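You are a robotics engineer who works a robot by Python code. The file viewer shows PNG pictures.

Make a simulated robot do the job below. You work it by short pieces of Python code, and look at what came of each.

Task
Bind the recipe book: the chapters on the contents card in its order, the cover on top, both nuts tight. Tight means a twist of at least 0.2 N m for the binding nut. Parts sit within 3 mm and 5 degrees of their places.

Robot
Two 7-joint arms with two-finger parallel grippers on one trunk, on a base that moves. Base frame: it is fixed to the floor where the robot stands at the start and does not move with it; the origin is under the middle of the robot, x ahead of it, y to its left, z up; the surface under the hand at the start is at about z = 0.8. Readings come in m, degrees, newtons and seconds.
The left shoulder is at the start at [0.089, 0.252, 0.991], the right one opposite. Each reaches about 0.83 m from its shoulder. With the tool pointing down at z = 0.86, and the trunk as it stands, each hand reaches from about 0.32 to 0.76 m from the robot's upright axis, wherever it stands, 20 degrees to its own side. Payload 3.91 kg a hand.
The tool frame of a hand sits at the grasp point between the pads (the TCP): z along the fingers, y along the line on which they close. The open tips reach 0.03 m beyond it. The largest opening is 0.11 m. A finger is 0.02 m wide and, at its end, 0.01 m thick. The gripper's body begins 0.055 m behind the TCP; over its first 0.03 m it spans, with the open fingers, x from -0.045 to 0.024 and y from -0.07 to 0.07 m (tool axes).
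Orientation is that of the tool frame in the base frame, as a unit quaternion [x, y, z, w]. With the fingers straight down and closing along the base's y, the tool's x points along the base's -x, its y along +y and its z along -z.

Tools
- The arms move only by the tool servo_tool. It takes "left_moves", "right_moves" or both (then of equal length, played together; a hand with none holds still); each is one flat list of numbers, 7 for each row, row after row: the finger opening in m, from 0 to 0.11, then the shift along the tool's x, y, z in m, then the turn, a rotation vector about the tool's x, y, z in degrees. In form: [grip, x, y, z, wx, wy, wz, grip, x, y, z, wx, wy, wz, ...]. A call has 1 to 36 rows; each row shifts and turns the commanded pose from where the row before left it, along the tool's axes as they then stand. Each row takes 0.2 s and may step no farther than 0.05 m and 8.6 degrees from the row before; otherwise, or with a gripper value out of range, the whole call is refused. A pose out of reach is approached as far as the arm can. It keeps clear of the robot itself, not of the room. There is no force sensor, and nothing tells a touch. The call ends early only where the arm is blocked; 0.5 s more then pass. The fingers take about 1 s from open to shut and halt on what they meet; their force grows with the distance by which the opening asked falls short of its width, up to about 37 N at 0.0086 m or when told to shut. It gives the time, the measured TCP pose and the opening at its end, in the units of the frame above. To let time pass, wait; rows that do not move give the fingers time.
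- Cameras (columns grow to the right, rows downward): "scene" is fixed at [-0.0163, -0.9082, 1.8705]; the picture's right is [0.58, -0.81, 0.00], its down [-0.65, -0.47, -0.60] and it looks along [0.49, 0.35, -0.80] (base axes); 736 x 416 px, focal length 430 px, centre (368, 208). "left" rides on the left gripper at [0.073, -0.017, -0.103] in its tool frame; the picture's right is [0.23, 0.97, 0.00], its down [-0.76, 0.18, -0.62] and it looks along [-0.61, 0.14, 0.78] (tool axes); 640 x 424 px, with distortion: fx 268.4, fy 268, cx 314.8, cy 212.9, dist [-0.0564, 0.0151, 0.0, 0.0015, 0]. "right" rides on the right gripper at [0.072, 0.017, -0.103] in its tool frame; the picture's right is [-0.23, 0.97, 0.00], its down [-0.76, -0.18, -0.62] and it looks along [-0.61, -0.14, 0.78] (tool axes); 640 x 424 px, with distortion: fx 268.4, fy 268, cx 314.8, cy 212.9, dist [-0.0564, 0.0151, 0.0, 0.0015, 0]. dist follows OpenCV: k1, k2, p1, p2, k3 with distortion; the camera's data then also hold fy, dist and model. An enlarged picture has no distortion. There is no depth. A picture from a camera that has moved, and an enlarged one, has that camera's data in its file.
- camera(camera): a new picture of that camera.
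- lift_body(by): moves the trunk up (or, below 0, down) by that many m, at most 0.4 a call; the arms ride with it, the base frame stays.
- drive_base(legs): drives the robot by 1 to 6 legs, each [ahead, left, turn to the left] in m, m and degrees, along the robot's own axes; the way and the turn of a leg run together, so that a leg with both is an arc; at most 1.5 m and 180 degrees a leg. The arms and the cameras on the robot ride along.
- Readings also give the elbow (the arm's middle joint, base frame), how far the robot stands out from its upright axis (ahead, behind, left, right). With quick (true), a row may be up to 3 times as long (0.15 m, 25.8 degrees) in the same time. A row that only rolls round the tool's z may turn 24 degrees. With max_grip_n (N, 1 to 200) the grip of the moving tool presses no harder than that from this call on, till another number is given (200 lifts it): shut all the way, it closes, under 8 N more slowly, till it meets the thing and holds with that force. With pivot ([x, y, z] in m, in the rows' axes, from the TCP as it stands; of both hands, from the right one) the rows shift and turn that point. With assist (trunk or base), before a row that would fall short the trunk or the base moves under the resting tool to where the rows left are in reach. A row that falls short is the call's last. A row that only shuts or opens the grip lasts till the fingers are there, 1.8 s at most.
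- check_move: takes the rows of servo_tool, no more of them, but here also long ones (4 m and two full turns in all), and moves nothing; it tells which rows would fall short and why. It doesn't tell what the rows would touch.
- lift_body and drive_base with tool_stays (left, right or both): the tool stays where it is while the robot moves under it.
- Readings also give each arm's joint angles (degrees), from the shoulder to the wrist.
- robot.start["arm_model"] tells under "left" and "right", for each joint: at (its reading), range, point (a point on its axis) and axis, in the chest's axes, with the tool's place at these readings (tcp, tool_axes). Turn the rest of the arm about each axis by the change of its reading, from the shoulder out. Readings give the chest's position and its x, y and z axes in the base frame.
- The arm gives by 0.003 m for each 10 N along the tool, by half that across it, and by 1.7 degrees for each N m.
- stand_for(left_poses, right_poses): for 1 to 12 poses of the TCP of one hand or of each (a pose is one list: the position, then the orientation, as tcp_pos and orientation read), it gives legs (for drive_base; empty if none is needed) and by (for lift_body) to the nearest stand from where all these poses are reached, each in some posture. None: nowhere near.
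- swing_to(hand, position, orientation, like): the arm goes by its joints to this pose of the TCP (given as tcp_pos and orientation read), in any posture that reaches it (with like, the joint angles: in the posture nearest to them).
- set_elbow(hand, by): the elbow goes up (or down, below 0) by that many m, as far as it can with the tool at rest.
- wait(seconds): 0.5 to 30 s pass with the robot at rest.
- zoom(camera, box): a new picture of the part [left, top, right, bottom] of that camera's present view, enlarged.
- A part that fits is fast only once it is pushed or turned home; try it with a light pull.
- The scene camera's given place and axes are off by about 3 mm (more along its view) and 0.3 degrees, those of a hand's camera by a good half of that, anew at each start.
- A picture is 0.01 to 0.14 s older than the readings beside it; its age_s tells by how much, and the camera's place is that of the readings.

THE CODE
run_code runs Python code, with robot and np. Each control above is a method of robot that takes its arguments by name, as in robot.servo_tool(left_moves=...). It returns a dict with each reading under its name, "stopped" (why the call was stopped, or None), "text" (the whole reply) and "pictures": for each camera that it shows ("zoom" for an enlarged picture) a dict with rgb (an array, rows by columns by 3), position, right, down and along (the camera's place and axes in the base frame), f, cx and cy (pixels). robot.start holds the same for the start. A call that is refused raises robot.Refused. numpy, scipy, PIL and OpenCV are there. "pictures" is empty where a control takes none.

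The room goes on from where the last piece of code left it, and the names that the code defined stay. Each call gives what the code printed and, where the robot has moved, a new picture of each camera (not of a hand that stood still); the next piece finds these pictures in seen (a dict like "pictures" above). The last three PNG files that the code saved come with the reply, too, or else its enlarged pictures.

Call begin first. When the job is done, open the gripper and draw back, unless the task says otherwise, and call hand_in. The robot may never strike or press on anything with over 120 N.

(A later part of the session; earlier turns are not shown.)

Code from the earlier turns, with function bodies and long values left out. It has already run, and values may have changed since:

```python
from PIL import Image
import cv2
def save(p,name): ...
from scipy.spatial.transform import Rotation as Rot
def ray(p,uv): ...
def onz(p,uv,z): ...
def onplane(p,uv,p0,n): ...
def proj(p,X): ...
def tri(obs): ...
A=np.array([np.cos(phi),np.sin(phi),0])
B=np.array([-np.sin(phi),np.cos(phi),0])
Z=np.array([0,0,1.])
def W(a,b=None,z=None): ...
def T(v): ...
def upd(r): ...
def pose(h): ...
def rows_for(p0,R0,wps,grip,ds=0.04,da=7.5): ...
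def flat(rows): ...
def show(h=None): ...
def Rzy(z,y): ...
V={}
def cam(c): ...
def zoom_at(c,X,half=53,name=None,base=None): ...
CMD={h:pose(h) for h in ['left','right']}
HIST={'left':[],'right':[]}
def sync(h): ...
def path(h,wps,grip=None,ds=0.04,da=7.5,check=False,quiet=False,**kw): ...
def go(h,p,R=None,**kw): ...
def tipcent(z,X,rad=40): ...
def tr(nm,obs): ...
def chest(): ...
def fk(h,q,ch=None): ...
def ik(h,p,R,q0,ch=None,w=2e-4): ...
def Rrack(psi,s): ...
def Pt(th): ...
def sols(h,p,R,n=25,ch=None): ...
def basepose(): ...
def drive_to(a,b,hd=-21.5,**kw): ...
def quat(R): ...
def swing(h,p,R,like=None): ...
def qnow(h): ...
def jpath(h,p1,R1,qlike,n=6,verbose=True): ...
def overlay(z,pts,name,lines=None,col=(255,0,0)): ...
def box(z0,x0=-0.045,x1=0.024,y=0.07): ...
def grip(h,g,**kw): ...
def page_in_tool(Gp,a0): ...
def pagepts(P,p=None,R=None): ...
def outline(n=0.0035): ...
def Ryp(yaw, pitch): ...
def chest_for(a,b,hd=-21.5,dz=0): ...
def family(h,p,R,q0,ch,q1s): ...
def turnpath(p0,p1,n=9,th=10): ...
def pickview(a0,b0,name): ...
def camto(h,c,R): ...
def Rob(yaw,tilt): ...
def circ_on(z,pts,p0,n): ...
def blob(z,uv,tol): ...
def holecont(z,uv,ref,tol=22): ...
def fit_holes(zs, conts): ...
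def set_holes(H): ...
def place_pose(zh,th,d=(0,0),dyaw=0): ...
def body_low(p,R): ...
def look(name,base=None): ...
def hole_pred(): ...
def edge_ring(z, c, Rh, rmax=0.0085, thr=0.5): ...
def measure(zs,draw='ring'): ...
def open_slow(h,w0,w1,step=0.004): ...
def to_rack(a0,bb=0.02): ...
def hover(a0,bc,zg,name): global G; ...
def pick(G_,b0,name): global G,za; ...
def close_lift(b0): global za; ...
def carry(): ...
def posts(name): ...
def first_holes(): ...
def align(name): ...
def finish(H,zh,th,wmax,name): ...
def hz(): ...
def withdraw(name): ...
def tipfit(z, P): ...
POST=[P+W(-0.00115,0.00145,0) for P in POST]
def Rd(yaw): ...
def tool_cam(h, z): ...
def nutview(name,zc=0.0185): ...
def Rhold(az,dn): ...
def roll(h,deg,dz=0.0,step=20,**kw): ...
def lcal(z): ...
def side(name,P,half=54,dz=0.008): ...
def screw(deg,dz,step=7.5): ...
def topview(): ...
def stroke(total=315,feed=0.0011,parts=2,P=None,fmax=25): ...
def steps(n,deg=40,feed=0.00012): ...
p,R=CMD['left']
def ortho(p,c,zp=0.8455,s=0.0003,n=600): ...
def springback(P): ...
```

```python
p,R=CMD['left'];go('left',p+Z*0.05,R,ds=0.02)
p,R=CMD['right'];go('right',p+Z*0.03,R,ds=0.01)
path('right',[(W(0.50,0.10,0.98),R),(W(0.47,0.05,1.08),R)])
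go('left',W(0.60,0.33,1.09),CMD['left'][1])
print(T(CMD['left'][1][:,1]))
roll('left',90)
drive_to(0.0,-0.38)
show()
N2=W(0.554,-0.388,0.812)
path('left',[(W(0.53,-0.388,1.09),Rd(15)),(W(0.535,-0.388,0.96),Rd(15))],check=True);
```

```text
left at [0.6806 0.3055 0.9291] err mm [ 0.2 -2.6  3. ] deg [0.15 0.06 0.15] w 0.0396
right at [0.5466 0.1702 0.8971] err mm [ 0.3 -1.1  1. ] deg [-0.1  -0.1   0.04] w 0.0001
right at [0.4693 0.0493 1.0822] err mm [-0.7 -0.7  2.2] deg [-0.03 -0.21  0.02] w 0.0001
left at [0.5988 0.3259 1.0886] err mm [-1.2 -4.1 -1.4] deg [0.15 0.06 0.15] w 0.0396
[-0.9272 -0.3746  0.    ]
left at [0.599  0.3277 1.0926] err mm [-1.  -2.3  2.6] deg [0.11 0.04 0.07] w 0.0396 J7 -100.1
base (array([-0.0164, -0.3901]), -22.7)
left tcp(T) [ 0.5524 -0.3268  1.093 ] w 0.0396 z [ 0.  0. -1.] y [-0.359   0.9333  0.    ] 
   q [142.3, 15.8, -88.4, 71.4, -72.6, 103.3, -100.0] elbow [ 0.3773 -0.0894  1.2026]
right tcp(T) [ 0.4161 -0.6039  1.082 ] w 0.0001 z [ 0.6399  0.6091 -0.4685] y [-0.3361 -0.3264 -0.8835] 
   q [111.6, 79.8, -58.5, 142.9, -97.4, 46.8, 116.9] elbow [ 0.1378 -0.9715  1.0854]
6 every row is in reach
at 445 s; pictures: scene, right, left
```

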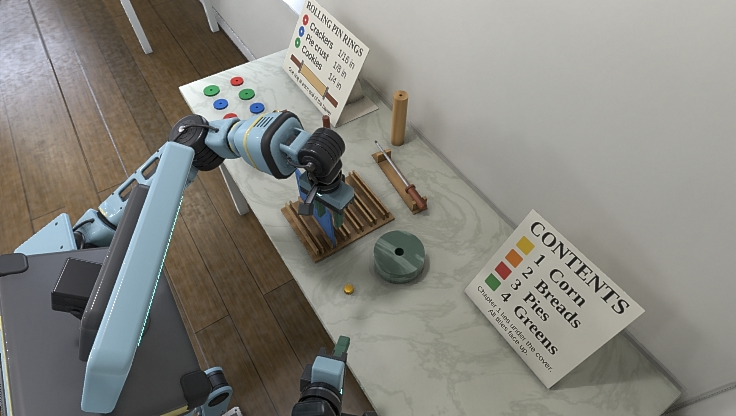

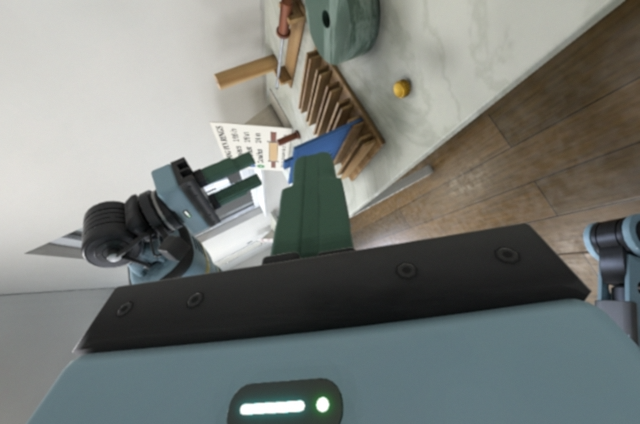

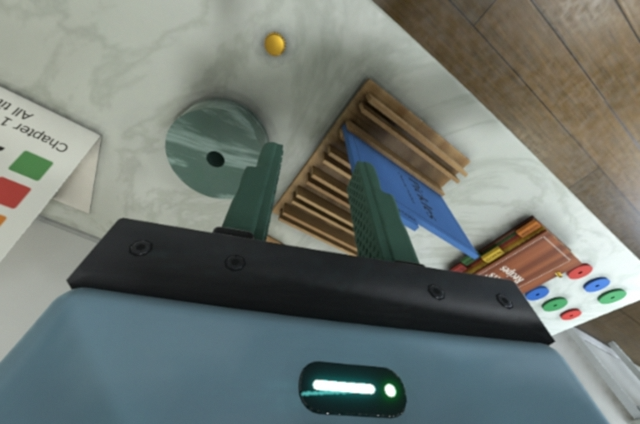

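```python
print(T(onz(seen['left'],(275,44),0.812)))
path('left',[(W(0.545,-0.39,1.09),Rd(15)),(W(0.548,-0.39,0.97),Rd(15)),(W(0.55,-0.39,0.885),Rd(15))],grip=0.05,ds=0.03)
show('left')
V['N3']=cam('left');z=zoom_at('left',N2,half=54,name='N3z',base=V['N3'])
```

```text
[ 0.5499 -0.3884  0.812 ]
left at [ 0.5506 -0.3888  0.8867] err mm [0.6 1.2 1.7] deg [-0.04  0.11  0.08] w 0.0499
left tcp(T) [ 0.5506 -0.3888  0.8867] w 0.0499 z [-0.0019 -0.0006 -1.    ] y [-0.2601  0.9656 -0.0001] 
   q [125.5, 10.0, -97.2, 75.7, -84.2, 84.9, -98.7] elbow [ 0.4032 -0.122   1.1015]
at 448 s; pictures: scene, left, N3z.png
```

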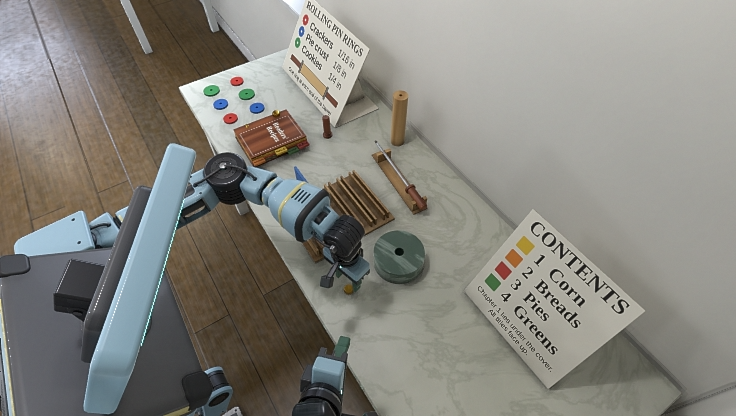

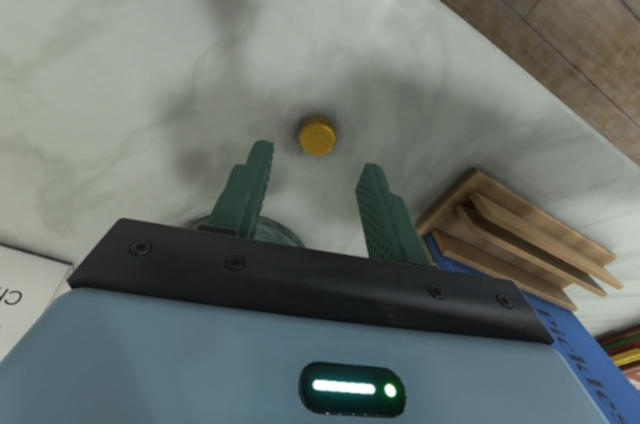

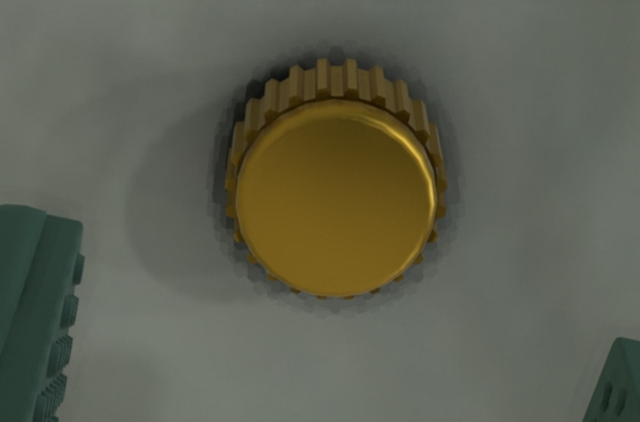

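```python
hh=0.886-0.8115
x=onz(lcal(V['N3z']),(336,198),hh);print(x)
p,R=CMD['left'];c=p+R@np.array([x[0],x[1],0]);c[2]=0.8375
go('left',c,R,ds=0.012)
go('left',c-Z*0.006,R,ds=0.003)
nutview('Lf7',0.0208)
```

```text
[-0.0008  0.0012  0.0745]
left at [ 0.5504 -0.3871  0.8374] err mm [-0.1  1.5 -0.1] deg [-0.04  0.11  0.08] w 0.0499
left at [ 0.55   -0.3898  0.8311] err mm [-0.5 -1.2 -0.4] deg [-0.04  0.11  0.08] w 0.0499
at 450 s; pictures: scene, left, Lf7.png
```

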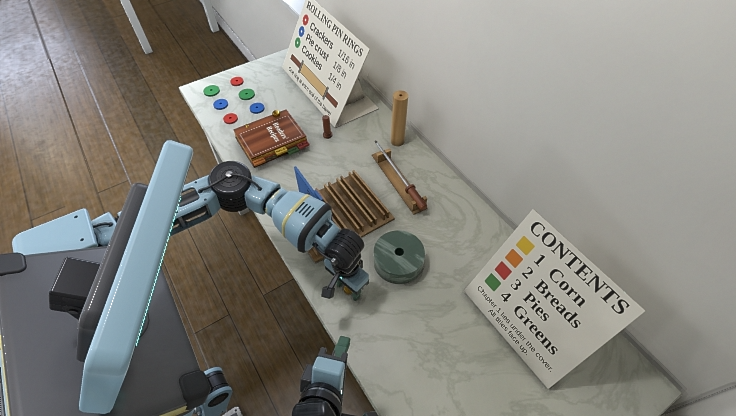

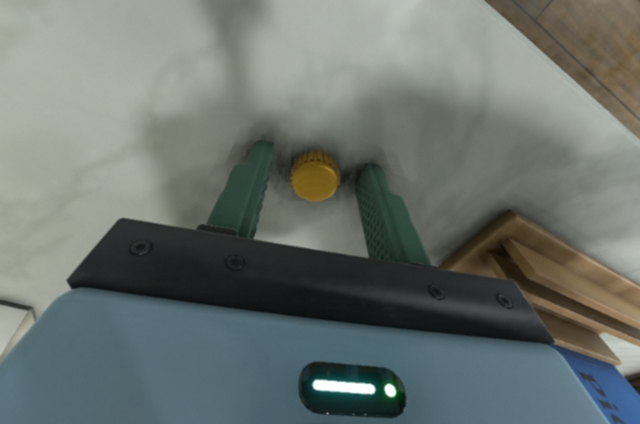

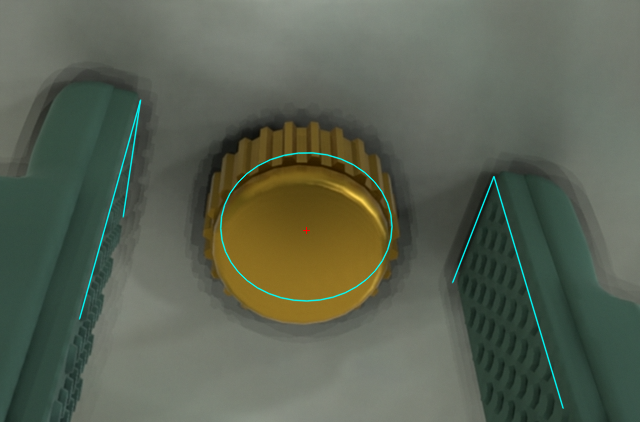

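```python
p,R=CMD['left'];go('left',p+R@np.array([-0.0016,-0.0007,-0.0012]),R)
nutview('Lf7',0.0208)
grip('left',0.0,max_grip_n=25)
p,R=CMD['left'];go('left',p+Z*0.05,R,ds=0.015)
nutview('Lf8',0.0208)
```

```text
left at [ 0.5531 -0.3885  0.8329] err mm [0.9 0.4 0.2] deg [-0.04  0.11  0.08] w 0.0499
left width 0.0248 [ 0.5523 -0.389   0.8343]
left at [ 0.5528 -0.3893  0.8824] err mm [ 0.6 -0.4 -0.3] deg [-0.04  0.11 -0.04] w 0.0246
at 453 s; pictures: scene, left, Lf7.png, Lf8.png
```

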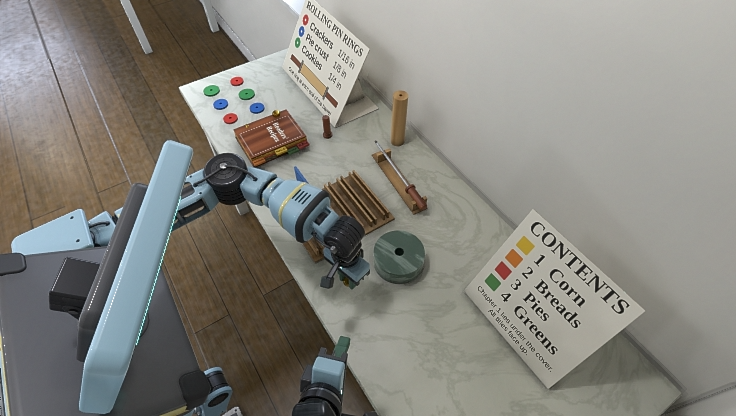

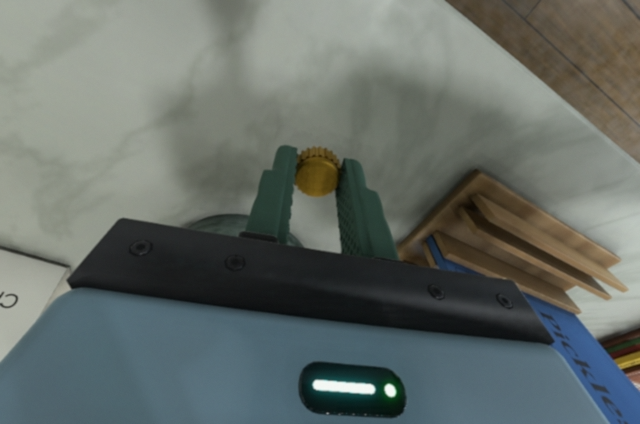

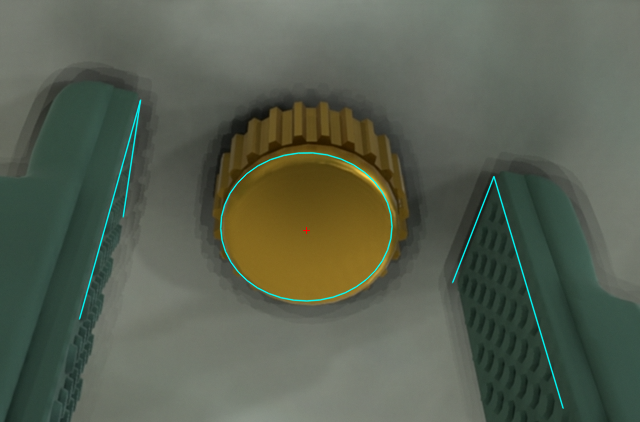

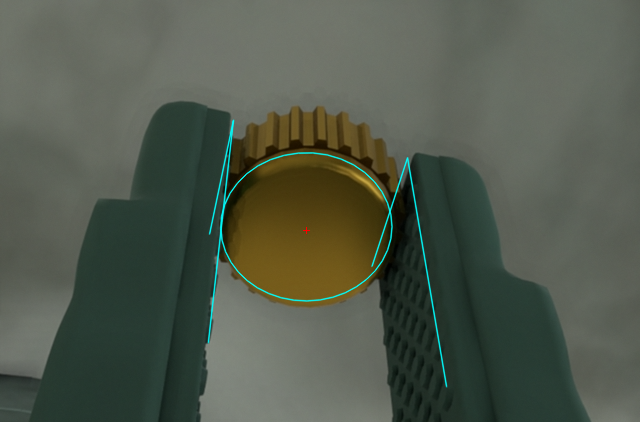

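```python
go('left',W(0.55,-0.39,1.09),Rd(15),ds=0.03)
drive_to(0.01,0.27)
show()
Rh_=Rhold(58,28)
Ph=W(0.575,0.187,0.875)-Rh_[:,2]*0.03
go('left',W(0.58,0.36,1.0),Rd(15))
path('right',[(Ph+Z*0.10,Rh_),(Ph,Rh_)],check=True)
q,e=ik('right',Ph,Rh_,qnow('right'));print(np.round(q),e,T(fk('right',q)[2][[3,5]]))
```

```text
left at [ 0.5455 -0.3916  1.0876] err mm [-4.5 -1.6 -2.4] deg [-0.04  0.11 -0.04] w 0.0246
base (array([0.0114, 0.2687]), -22.7)
left tcp(T) [0.5723 0.274  1.0875] w 0.0246 z [-0.0019 -0.0006 -1.    ] y [-0.2601  0.9656 -0.0001] 
   q [139.9, 6.4, -87.1, 65.0, -74.3, 102.7, -103.1] elbow [0.4082 0.5227 1.2008]
right tcp(T) [0.4416 0.0607 1.0821] w 0.0001 z [ 0.6399  0.6091 -0.4685] y [-0.3361 -0.3264 -0.8835] 
   q [109.8, 80.1, -59.0, 143.1, -99.0, 45.7, 117.0] elbow [ 0.1599 -0.3078  1.0876]
left at [0.5784 0.3591 0.9997] err mm [-1.6 -0.9 -0.3] deg [-0.04  0.11  0.08] w 0.0246
8 every row is in reach
[  93.   51.  -76.  112. -110.   27.   92.] 3.230495946657684e-07 [[ 0.2885 -0.2256  0.991 ]
 [ 0.472   0.0222  0.9782]]
at 463 s; pictures: scene, right, left
```

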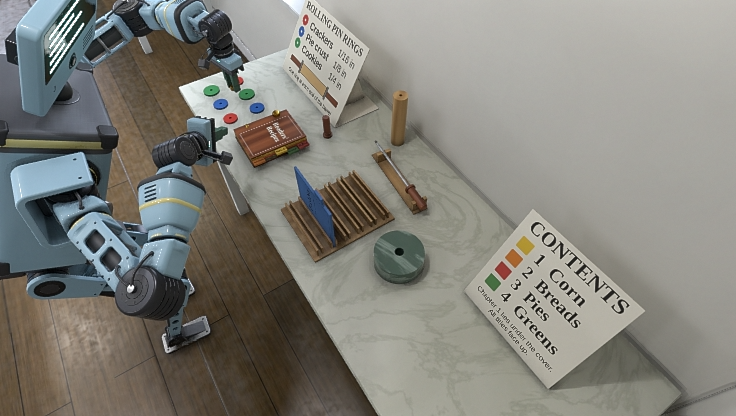

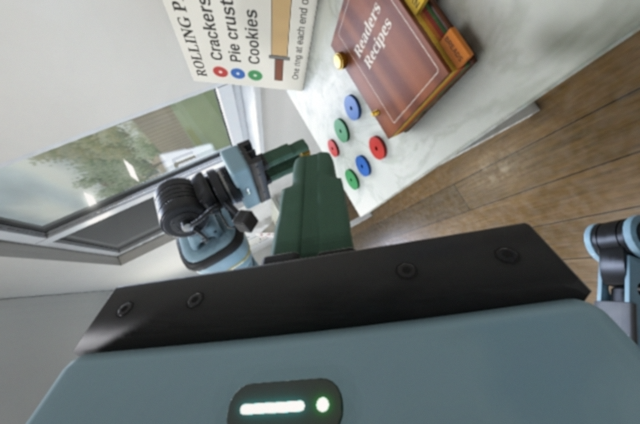

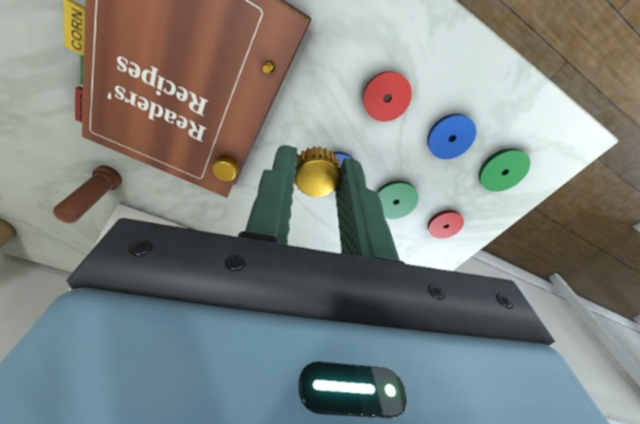

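```python
path('right',[(Ph+Z*0.10,Rh_),(Ph,Rh_)],ds=0.025)
p,R=CMD['right']
for dz in (0.015,0.019,0.021,0.023,0.025):
    go('right',p-Z*dz,R,ds=0.004)
    if dz>0.02 and HIST['right'][-1][2]-np.mean([h[2] for h in HIST['right'][:2]])>2.0: break
show('right')
P0=W(0.569,0.3065,0.857)
go('left',P0+Z*0.11,Rd(15))
roll('left',-215)
go('left',P0+Z*0.066,Rd(230),ds=0.02)
show('left')
def postview(name,hh):
    z=robot.zoom(camera='left',box=[260,100,380,180])['pictures']['zoom'];V[name]=z
    ts=np.linspace(0,2*np.pi,40)
    overlay(lcal(z),[(0.0005,-0.0002,hh)],name,[np.c_[0.0005+0.003*np.cos(ts),-0.0002+0.003*np.sin(ts),hh+0*ts]])
postview('P3z',0.066)
zoom_at('right',P0+Z*0.02,half=70,name='Nr');
```

```text
right at [0.5606 0.1635 0.8899] err mm [-0.4 -1.   0.8] deg [ 0.19 -0.02 -0.06] w 0.0001
right at [0.5598 0.1644 0.8746] err mm [-1.2 -0.1  0.5] deg [ 0.2   0.09 -0.24] w 0.0001
right at [0.558  0.1652 0.8708] err mm [-3.   0.7  0.7] deg [ 0.19  0.03 -0.15] w 0.0001
right at [0.5588 0.1631 0.8671] err mm [-2.2 -1.4 -1. ] deg [ 0.13 -0.02 -0.02] w 0.0001
right at [0.5587 0.1632 0.867 ] err mm [-2.3 -1.3  0.9] deg [ 0.17 -0.22 -0.17] w 0.0001
right at [0.5585 0.163  0.8667] err mm [-2.5 -1.5  2.6] deg [ 0.57 -0.36 -0.23] w 0.0001
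right tcp(T) [0.5585 0.163  0.8667] w 0.0001 z [ 0.4738  0.7516 -0.459 ] y [-0.2449 -0.3883 -0.8884] 
   q [89.9, 50.4, -75.8, 111.6, -112.1, 25.1, 90.8] elbow [ 0.2831 -0.2253  0.9742]
left at [0.5692 0.3064 0.968 ] err mm [ 0.2 -0.1  1. ] deg [0.11 0.04 0.08] w 0.0246
left at [0.5672 0.3052 0.9675] err mm [-1.8 -1.3  0.5] deg [-0.09 -0.07 -0.01] w 0.0246 J7 114.1
left at [0.5686 0.3045 0.9217] err mm [-0.4 -2.  -1.3] deg [-0.03 -0.16 -0.15] w 0.0246
left tcp(T) [0.5686 0.3045 0.9217] w 0.0246 z [ 0.0028 -0.0005 -1.    ] y [ 0.7644 -0.6448  0.0024] 
   q [134.9, 13.8, -107.3, 81.3, -73.9, 78.9, 114.7] elbow [0.4113 0.5662 1.1613]
at 474 s; pictures: scene, right, left, P3z.png, Nr.png
```

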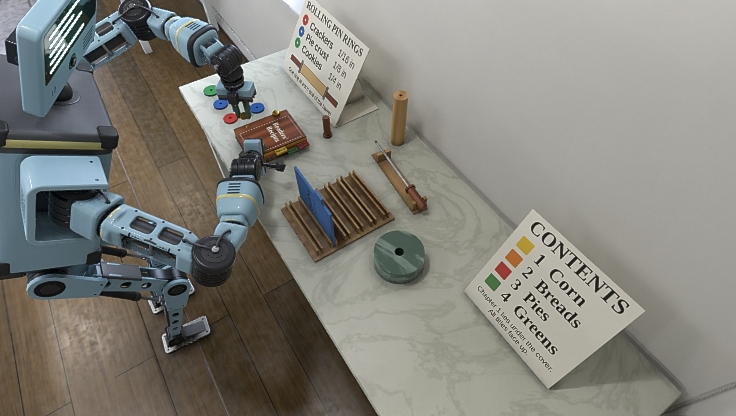

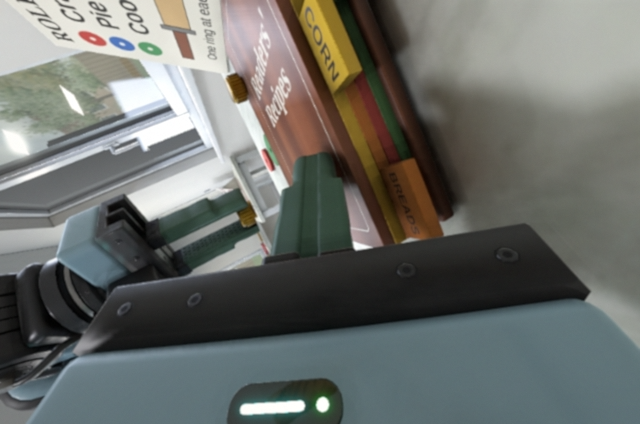

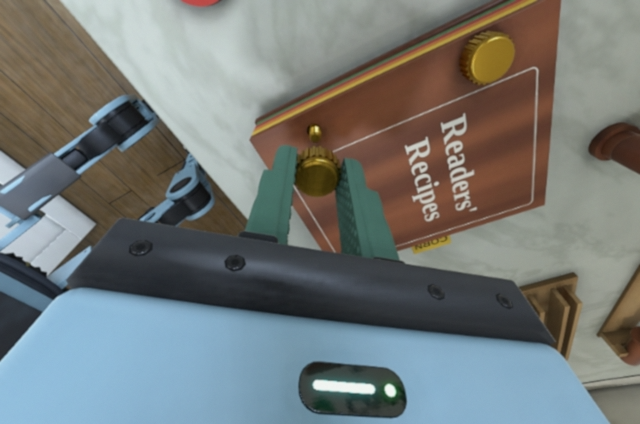

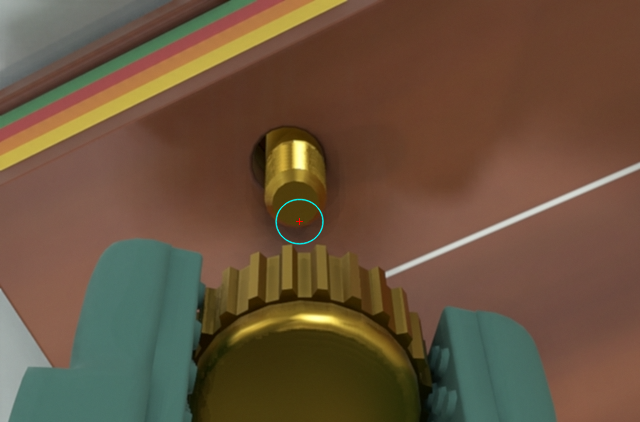

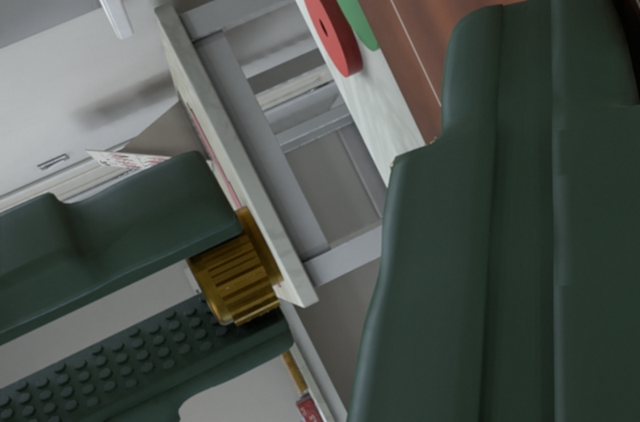

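```python
p,R=CMD['right'];zp=p[2]
path('right',[(p+Z*0.012,R),(p+Z*0.012-A*0.034,R)],ds=0.012)
go('right',p-A*0.034+Z*0.0005,R,ds=0.003)
postview('P3z',0.066)
zoom_at('right',P0+Z*0.02,half=70,name='Nr');
```

```text
right at [0.5235 0.1645 0.8765] err mm [-3.4 -0.   0.4] deg [ 0.18 -0.12 -0.11] w 0.0001
right at [0.5234 0.164  0.8679] err mm [-3.6 -0.5  3.3] deg [ 0.33 -0.23 -0.18] w 0.0001
at 476 s; pictures: scene, right, P3z.png, Nr.png
```

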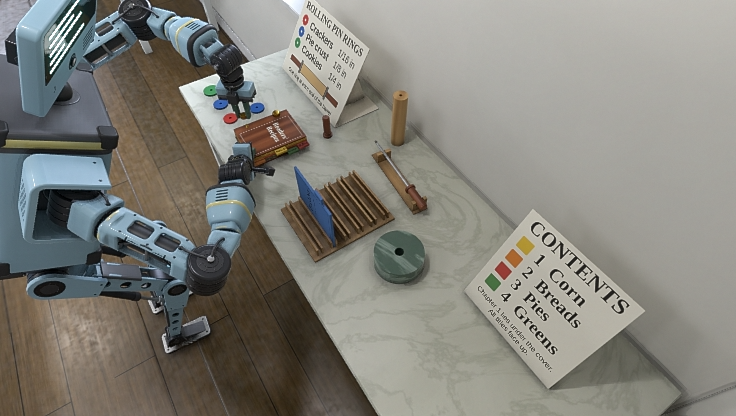

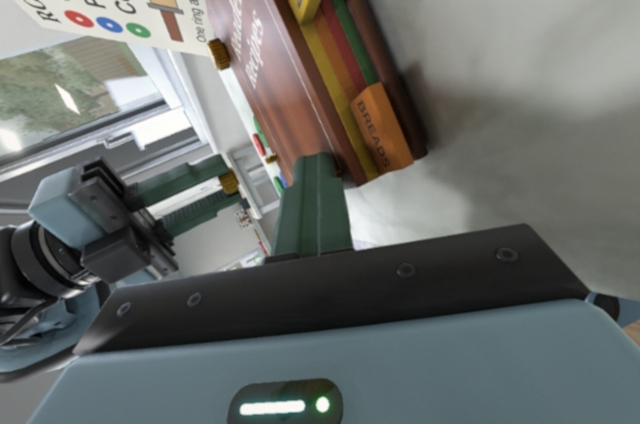

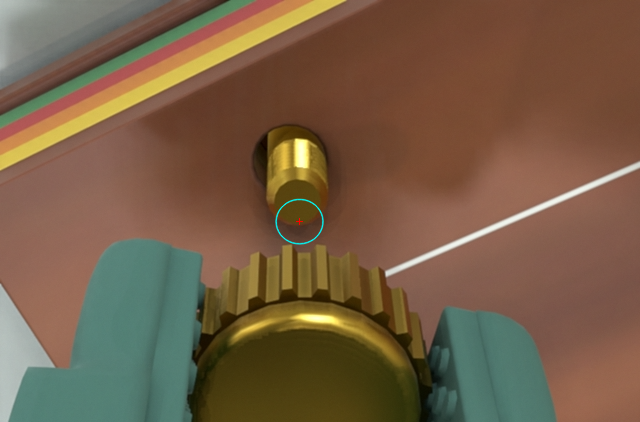

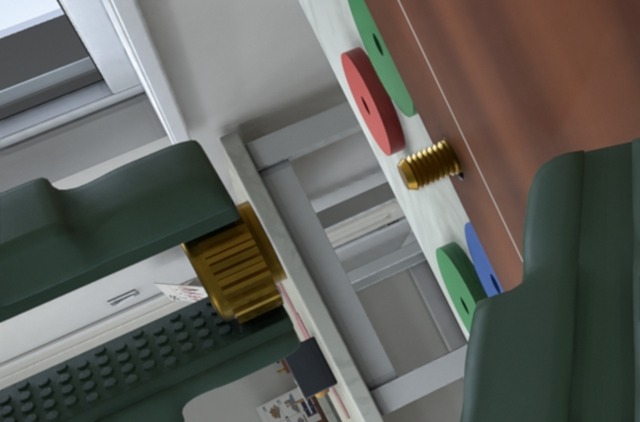

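```python
z=V['Nr'];n=P0-z['position'];n[2]=0;n/=np.linalg.norm(n);lat=np.cross(Z,n)
res={}
for nm,uv in [('tip',(406,175)),('collar R',(248,203)),('collar L',(287,278))]:
    X=onplane(z,uv,P0,n);res[nm]=((X-P0)@lat,X[2]);print(nm,np.round(res[nm],4))
gap=res['collar R'][1]-res['tip'][1];dl=res['tip'][0]-(res['collar R'][0]+res['collar L'][0])/2
hh=gap+0.0326;x=onz(lcal(V['P3z']),(297,202),hh);print('gap',gap,'dl',dl,'post in tool',x)
p,R=CMD['left'];dL=R@np.array([x[0]-0.0004,x[1]+0.0002,0]);print('left says',T(dL),'lateral',dL@lat)
d=dL+lat*(dl-dL@lat)*0.5
go('left',p+d-Z*(gap-0.003),R,ds=0.008)
side('S5',P0);
```

```text
tip [-0.0007  0.8573]
collar R [-0.0085  0.8906]
collar L [0.009  0.8904]
gap 0.033309097005507216 dl -0.0008870155242912209 post in tool [ 0.003  -0.0011  0.0659]
left says [0.001  0.0026 0.    ] lateral -0.0006300442877634071
left at [0.5722 0.3095 0.8905] err mm [ 2.1  0.5 -2.2] deg [-0.09 -0.07 -0.01] w 0.0246
at 477 s; pictures: scene, left, S5.png
```

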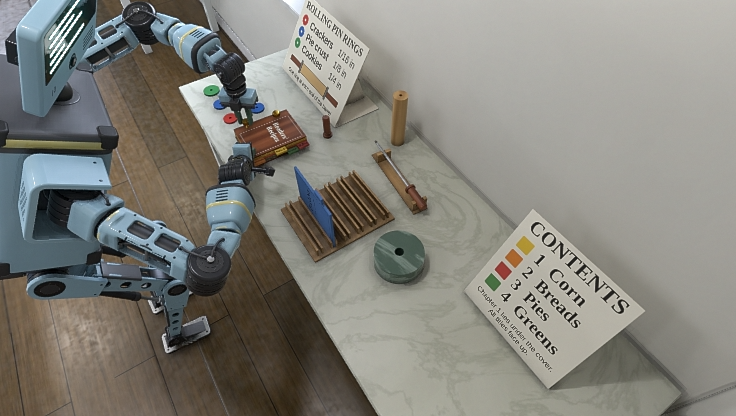

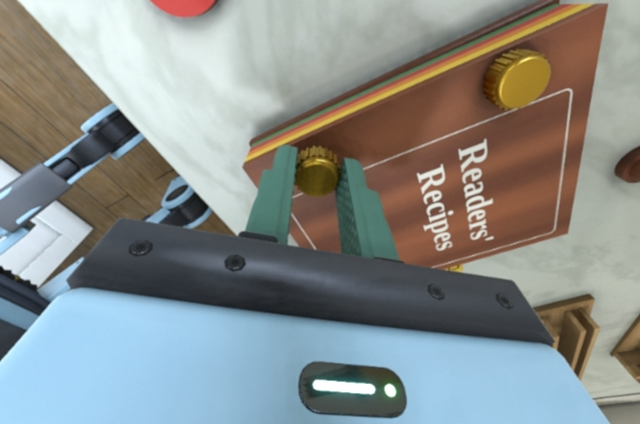

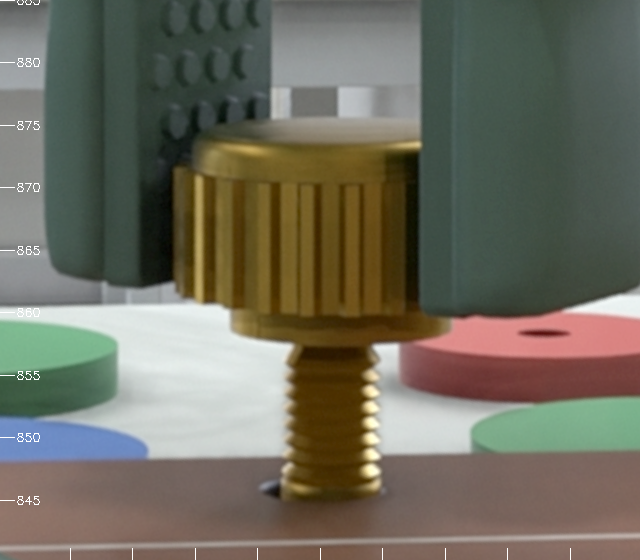

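```python
ims=[]
for k,dz in enumerate((0.004,0.0035,0.002)):
    p,R=CMD['left'];go('left',p-Z*dz+(lat*0.0006 if k==0 else 0),R,ds=0.0015)
    ims.append(side('S6',P0)[:,0:520])
Image.fromarray(np.hstack(ims)).save('S6.png')
```

```text
left at [0.5696 0.3089 0.8909] err mm [ 0.1 -0.3  2.2] deg [-0.19 -0.13 -0.12] w 0.0246
left at [0.5706 0.3096 0.888 ] err mm [1.1 0.5 2.8] deg [-0.3  -0.36 -0.15] w 0.0246
left at [0.5687 0.3089 0.8856] err mm [-0.8 -0.2  2.4] deg [-0.33 -0.52 -0.01] w 0.0246
at 479 s; pictures: scene, left, S6.png
```

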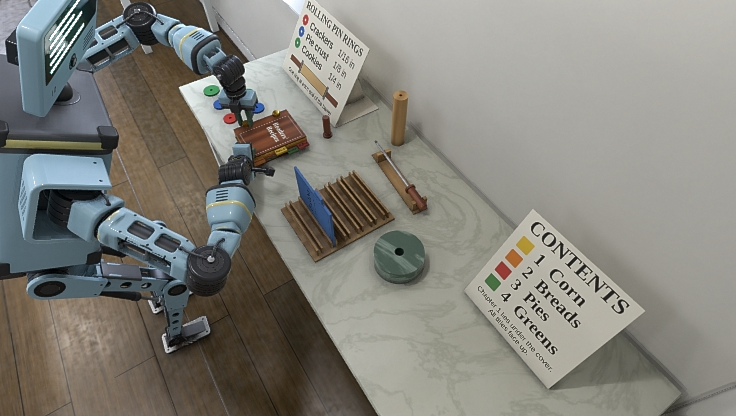

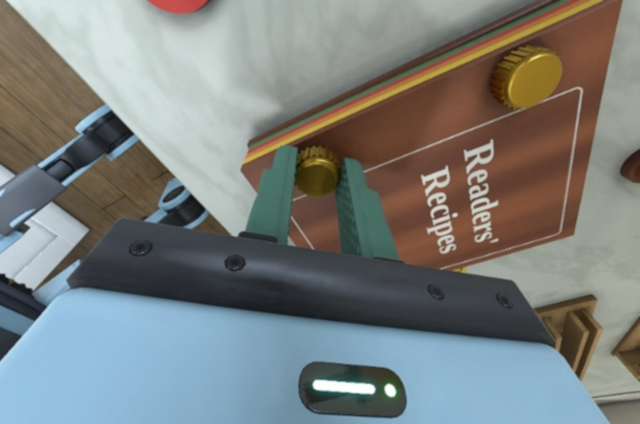

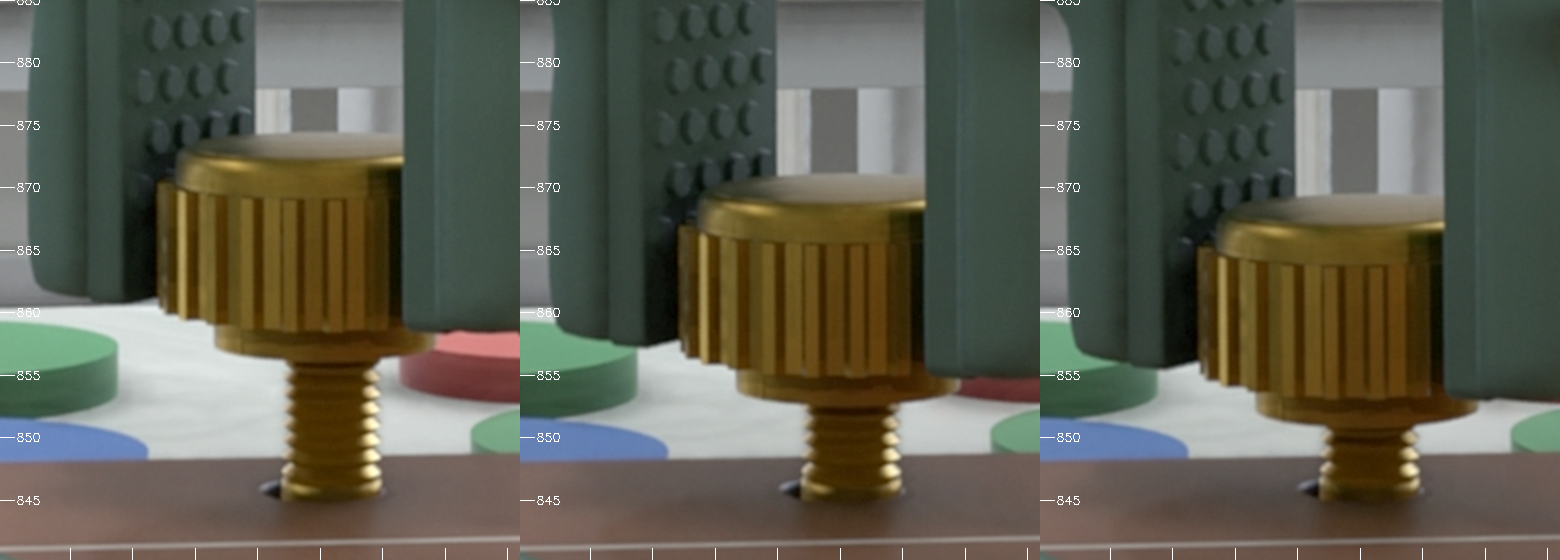

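```python
ims=[]
for k,dz in enumerate((0.002,0.001)):
    p,R=CMD['left'];go('left',p-Z*dz,R,ds=0.001)
    ims.append(side('S6',P0)[:,0:560])
Image.fromarray(np.hstack(ims)).save('S6.png')
```

```text
left at [0.5712 0.3077 0.8834] err mm [ 1.6 -1.4  2.2] deg [-0.24 -0.45  0.1 ] w 0.0246
left at [0.5712 0.3078 0.8834] err mm [ 1.7 -1.3  3.2] deg [-0.24 -0.45  0.1 ] w 0.0246
at 481 s; pictures: scene, S6.png
```

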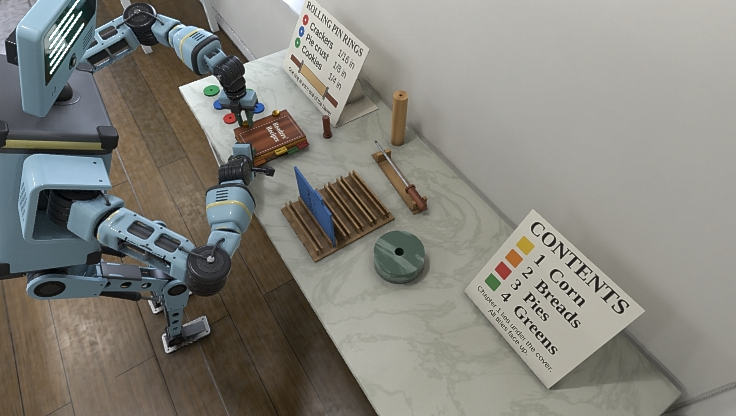

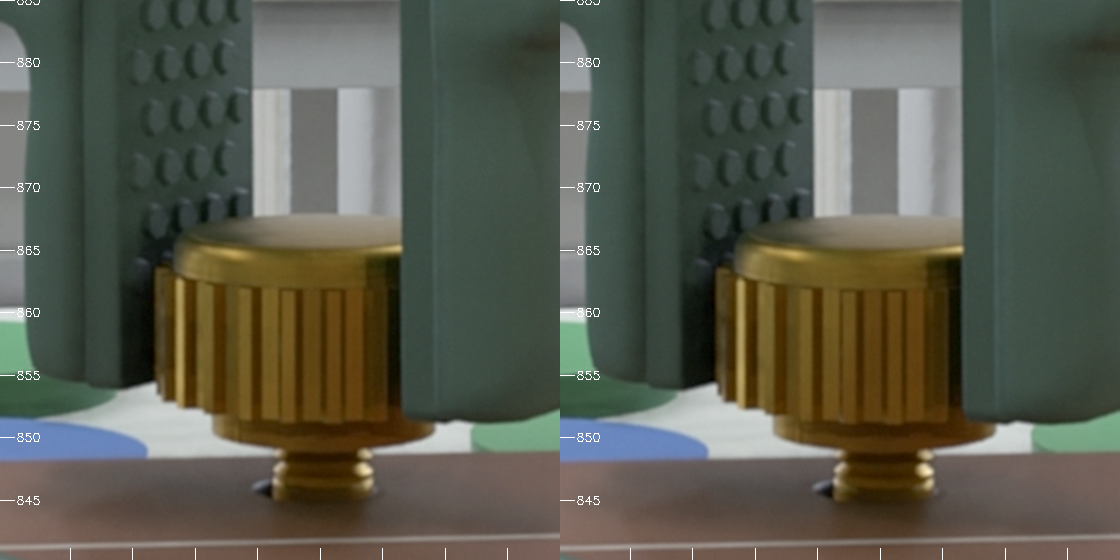

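```python
ECC=np.zeros(3)
ts=[topview()]
screw(90,0.0);ts.append(topview());a1=side('S6',P0)
screw(180,0.0003);ts.append(topview())
Image.fromarray(np.hstack([t[:300,140:500] for t in ts])).save('top.png')
grip('left',0.04)
p,R=CMD['left'];go('left',p+Z*0.0005,R)
roll('left',-312)
a2=side('S6',P0);Image.fromarray(np.hstack([a1,a2])).save('S6.png')
nutview('Lf9',0.0208)
```

```text
left at [0.5713 0.3076 0.8829] err mm [ 1.8 -1.5  2.7] deg [-0.17 -0.32  0.16] w 0.0246
   J7 26.3
left at [0.5691 0.3091 0.8823] err mm [-0.4 -0.   2.4] deg [-0.39 -0.28  0.01] w 0.0246
   J7 -153.5
left width 0.0404 [0.5696 0.3103 0.8794]
left at [0.5693 0.3102 0.8796] err mm [-0.2  1.1 -0.8] deg [ 0.24  0.08 -0.09] w 0.0404
left at [0.5683 0.3106 0.8814] err mm [-1.2  1.5  1. ] deg [0.16 0.03 0.12] w 0.0404 J7 157.2
at 493 s; pictures: scene, left, top.png, S6.png, Lf9.png
```

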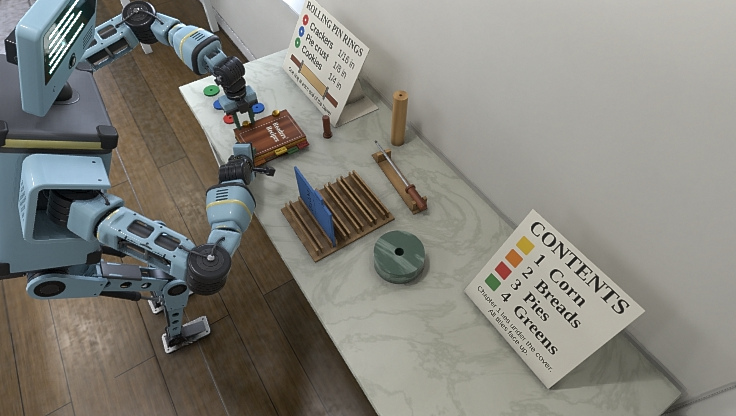

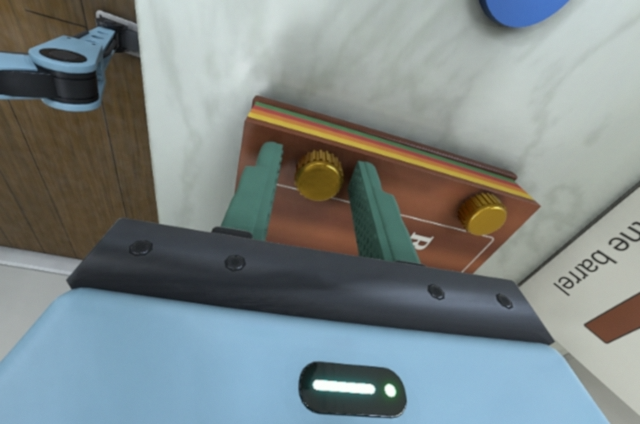

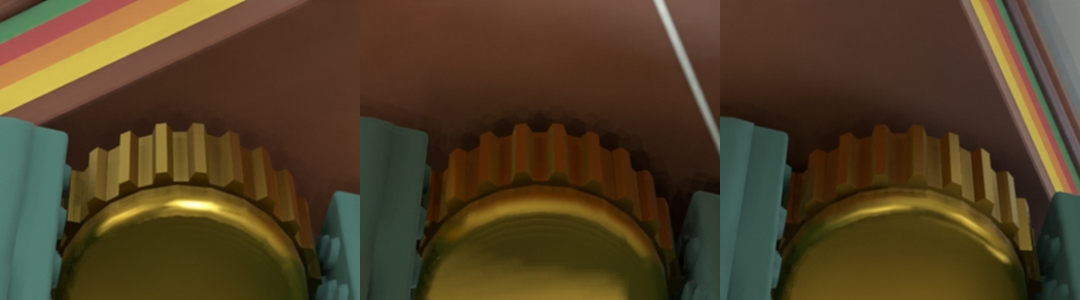

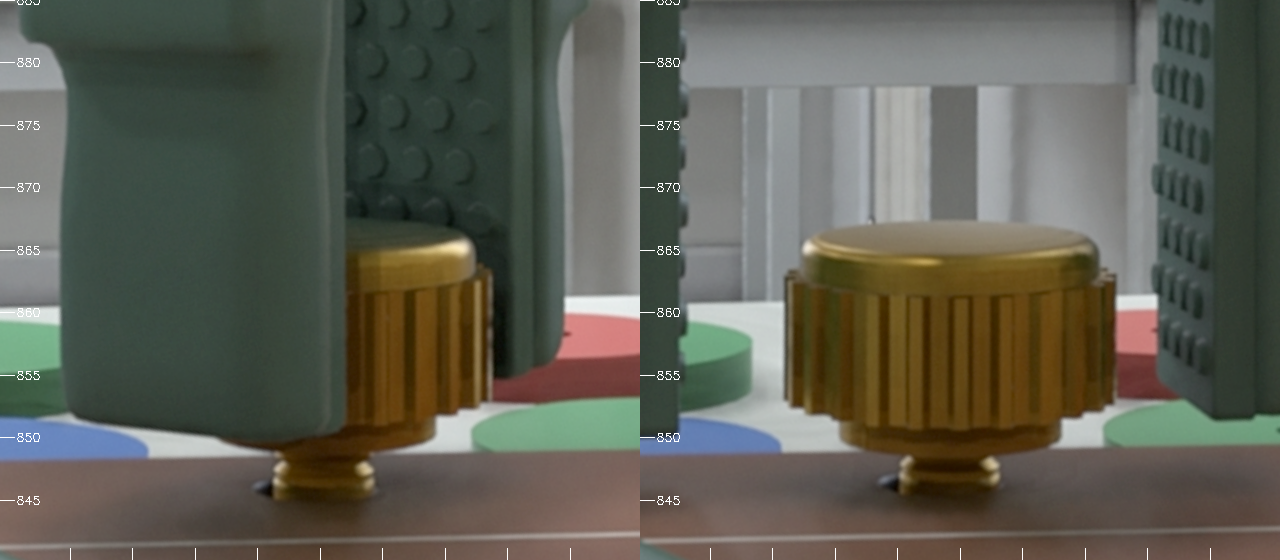

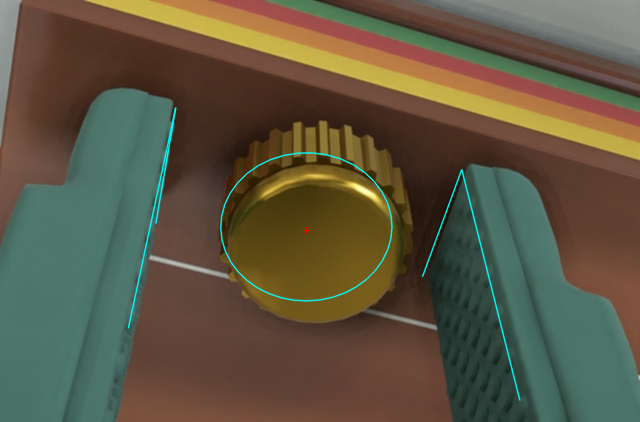

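```python
p,R=CMD['left'];go('left',p+R@np.array([-0.0012,0.0013,-0.0004]),R)
stroke(312,0.0011,P=P0)
a1=side('S6',P0)
nutview('Lf9',0.0208)
stroke(312,0.0011,P=P0)
a2=side('S6',P0);Image.fromarray(np.hstack([a1,a2])).save('S6.png')
nutview('Lf9',0.0208)
```

```text
left at [0.5701 0.3082 0.8804] err mm [-0.7  0.2 -0.4] deg [ 0.16  0.03 -0.04] w 0.0404
left width 0.0252 [0.5698 0.3082 0.8806]
left at [0.5704 0.3079 0.8805] err mm [-0.4 -0.1  0.3] deg [-0.04 -0.11 -0.2 ] w 0.025
   J7 1.8
left at [0.57   0.309  0.8795] err mm [-0.8  1.  -0.2] deg [ 0.15  0.21 -0.19] w 0.0251
   J7 -154.1
left width 0.0398 [0.5715 0.3083 0.8818]
left at [0.5706 0.3083 0.8807] err mm [-0.2  0.3  1. ] deg [-0.06 -0.1   0.12] w 0.0398 J7 157.2
left width 0.0248 [0.5705 0.3079 0.8815]
left at [0.569  0.3097 0.8797] err mm [-1.9  1.7  0.6] deg [0.26 0.02 0.12] w 0.0248
   J7 2.2
left at [0.5713 0.3087 0.8812] err mm [0.5 0.7 2.6] deg [ 0.34 -0.06  0.16] w 0.0248
   J7 -153.5
left width 0.0399 [0.5709 0.31   0.8821]
left at [0.5693 0.3083 0.8815] err mm [-1.5  0.3  2.9] deg [ 0.03 -0.16  0.12] w 0.0399 J7 157.1
at 523 s; pictures: scene, S4.png, S6.png, Lf9.png
```

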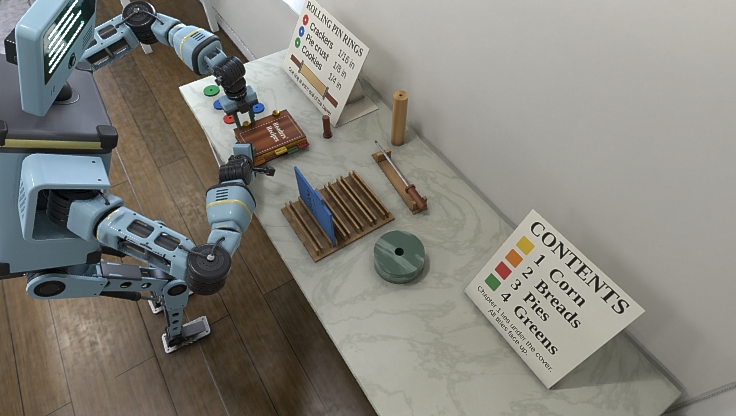

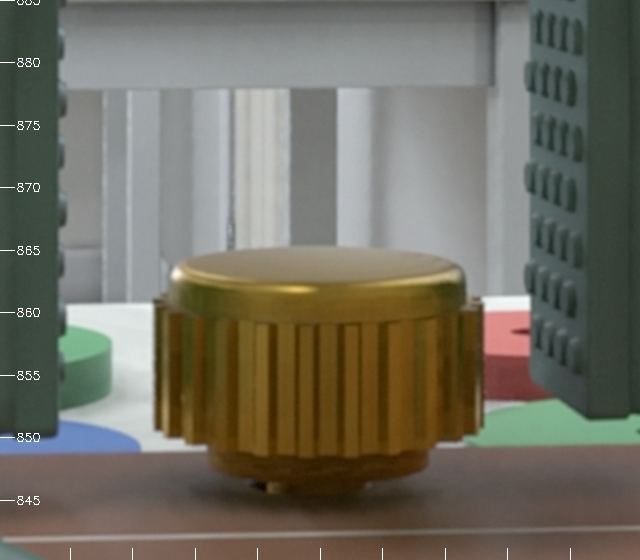

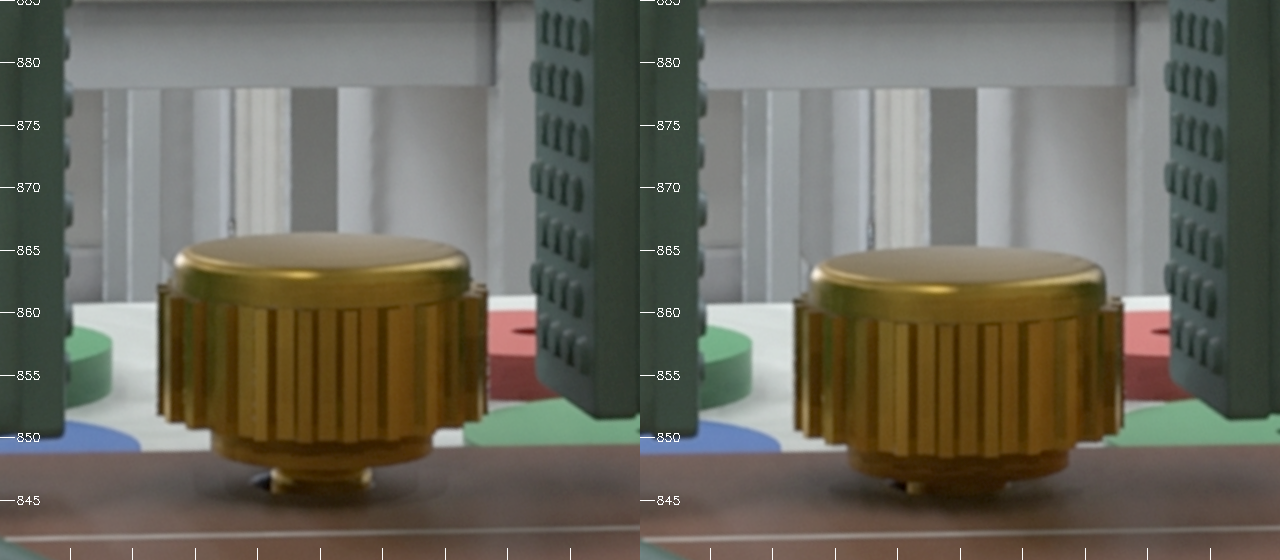

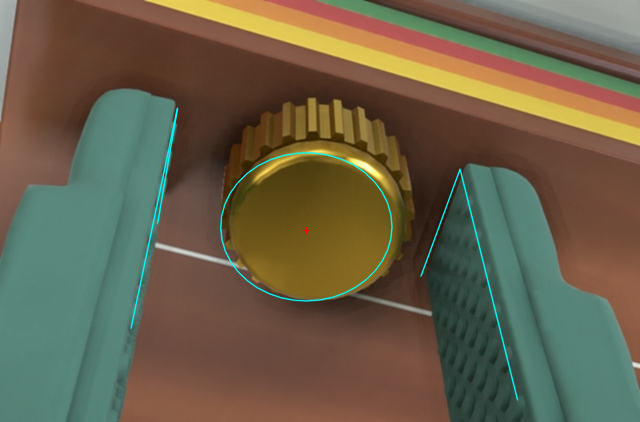

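```python
p,R=CMD['left'];go('left',p+R@np.array([0.0003,0.0014,0.0018]),R)
stroke(312,0.0008,P=P0)
nutview('Lf9',0.0208)
```

```text
left at [0.5723 0.3089 0.881 ] err mm [0.1 0.5 4.2] deg [ 0.19 -0.13 -0.13] w 0.0399
left width 0.0247 [0.5704 0.3096 0.8809]
left at [0.5716 0.3089 0.8793] err mm [-0.7  0.6  2.9] deg [ 0.15  0.07 -0.2 ] w 0.0244
   J7 1.4
left at [0.5733 0.3078 0.879 ] err mm [ 1.  -0.5  3. ] deg [ 0.21 -0.15  0.06] w 0.0244
   J7 -153.8
left width 0.0407 [0.5706 0.31   0.8784]
left at [0.5721 0.3086 0.8793] err mm [-0.1  0.2  3.3] deg [ 0.1  -0.06 -0.04] w 0.0407 J7 156.4
at 538 s; pictures: scene, top.png, S4.png, Lf9.png
```

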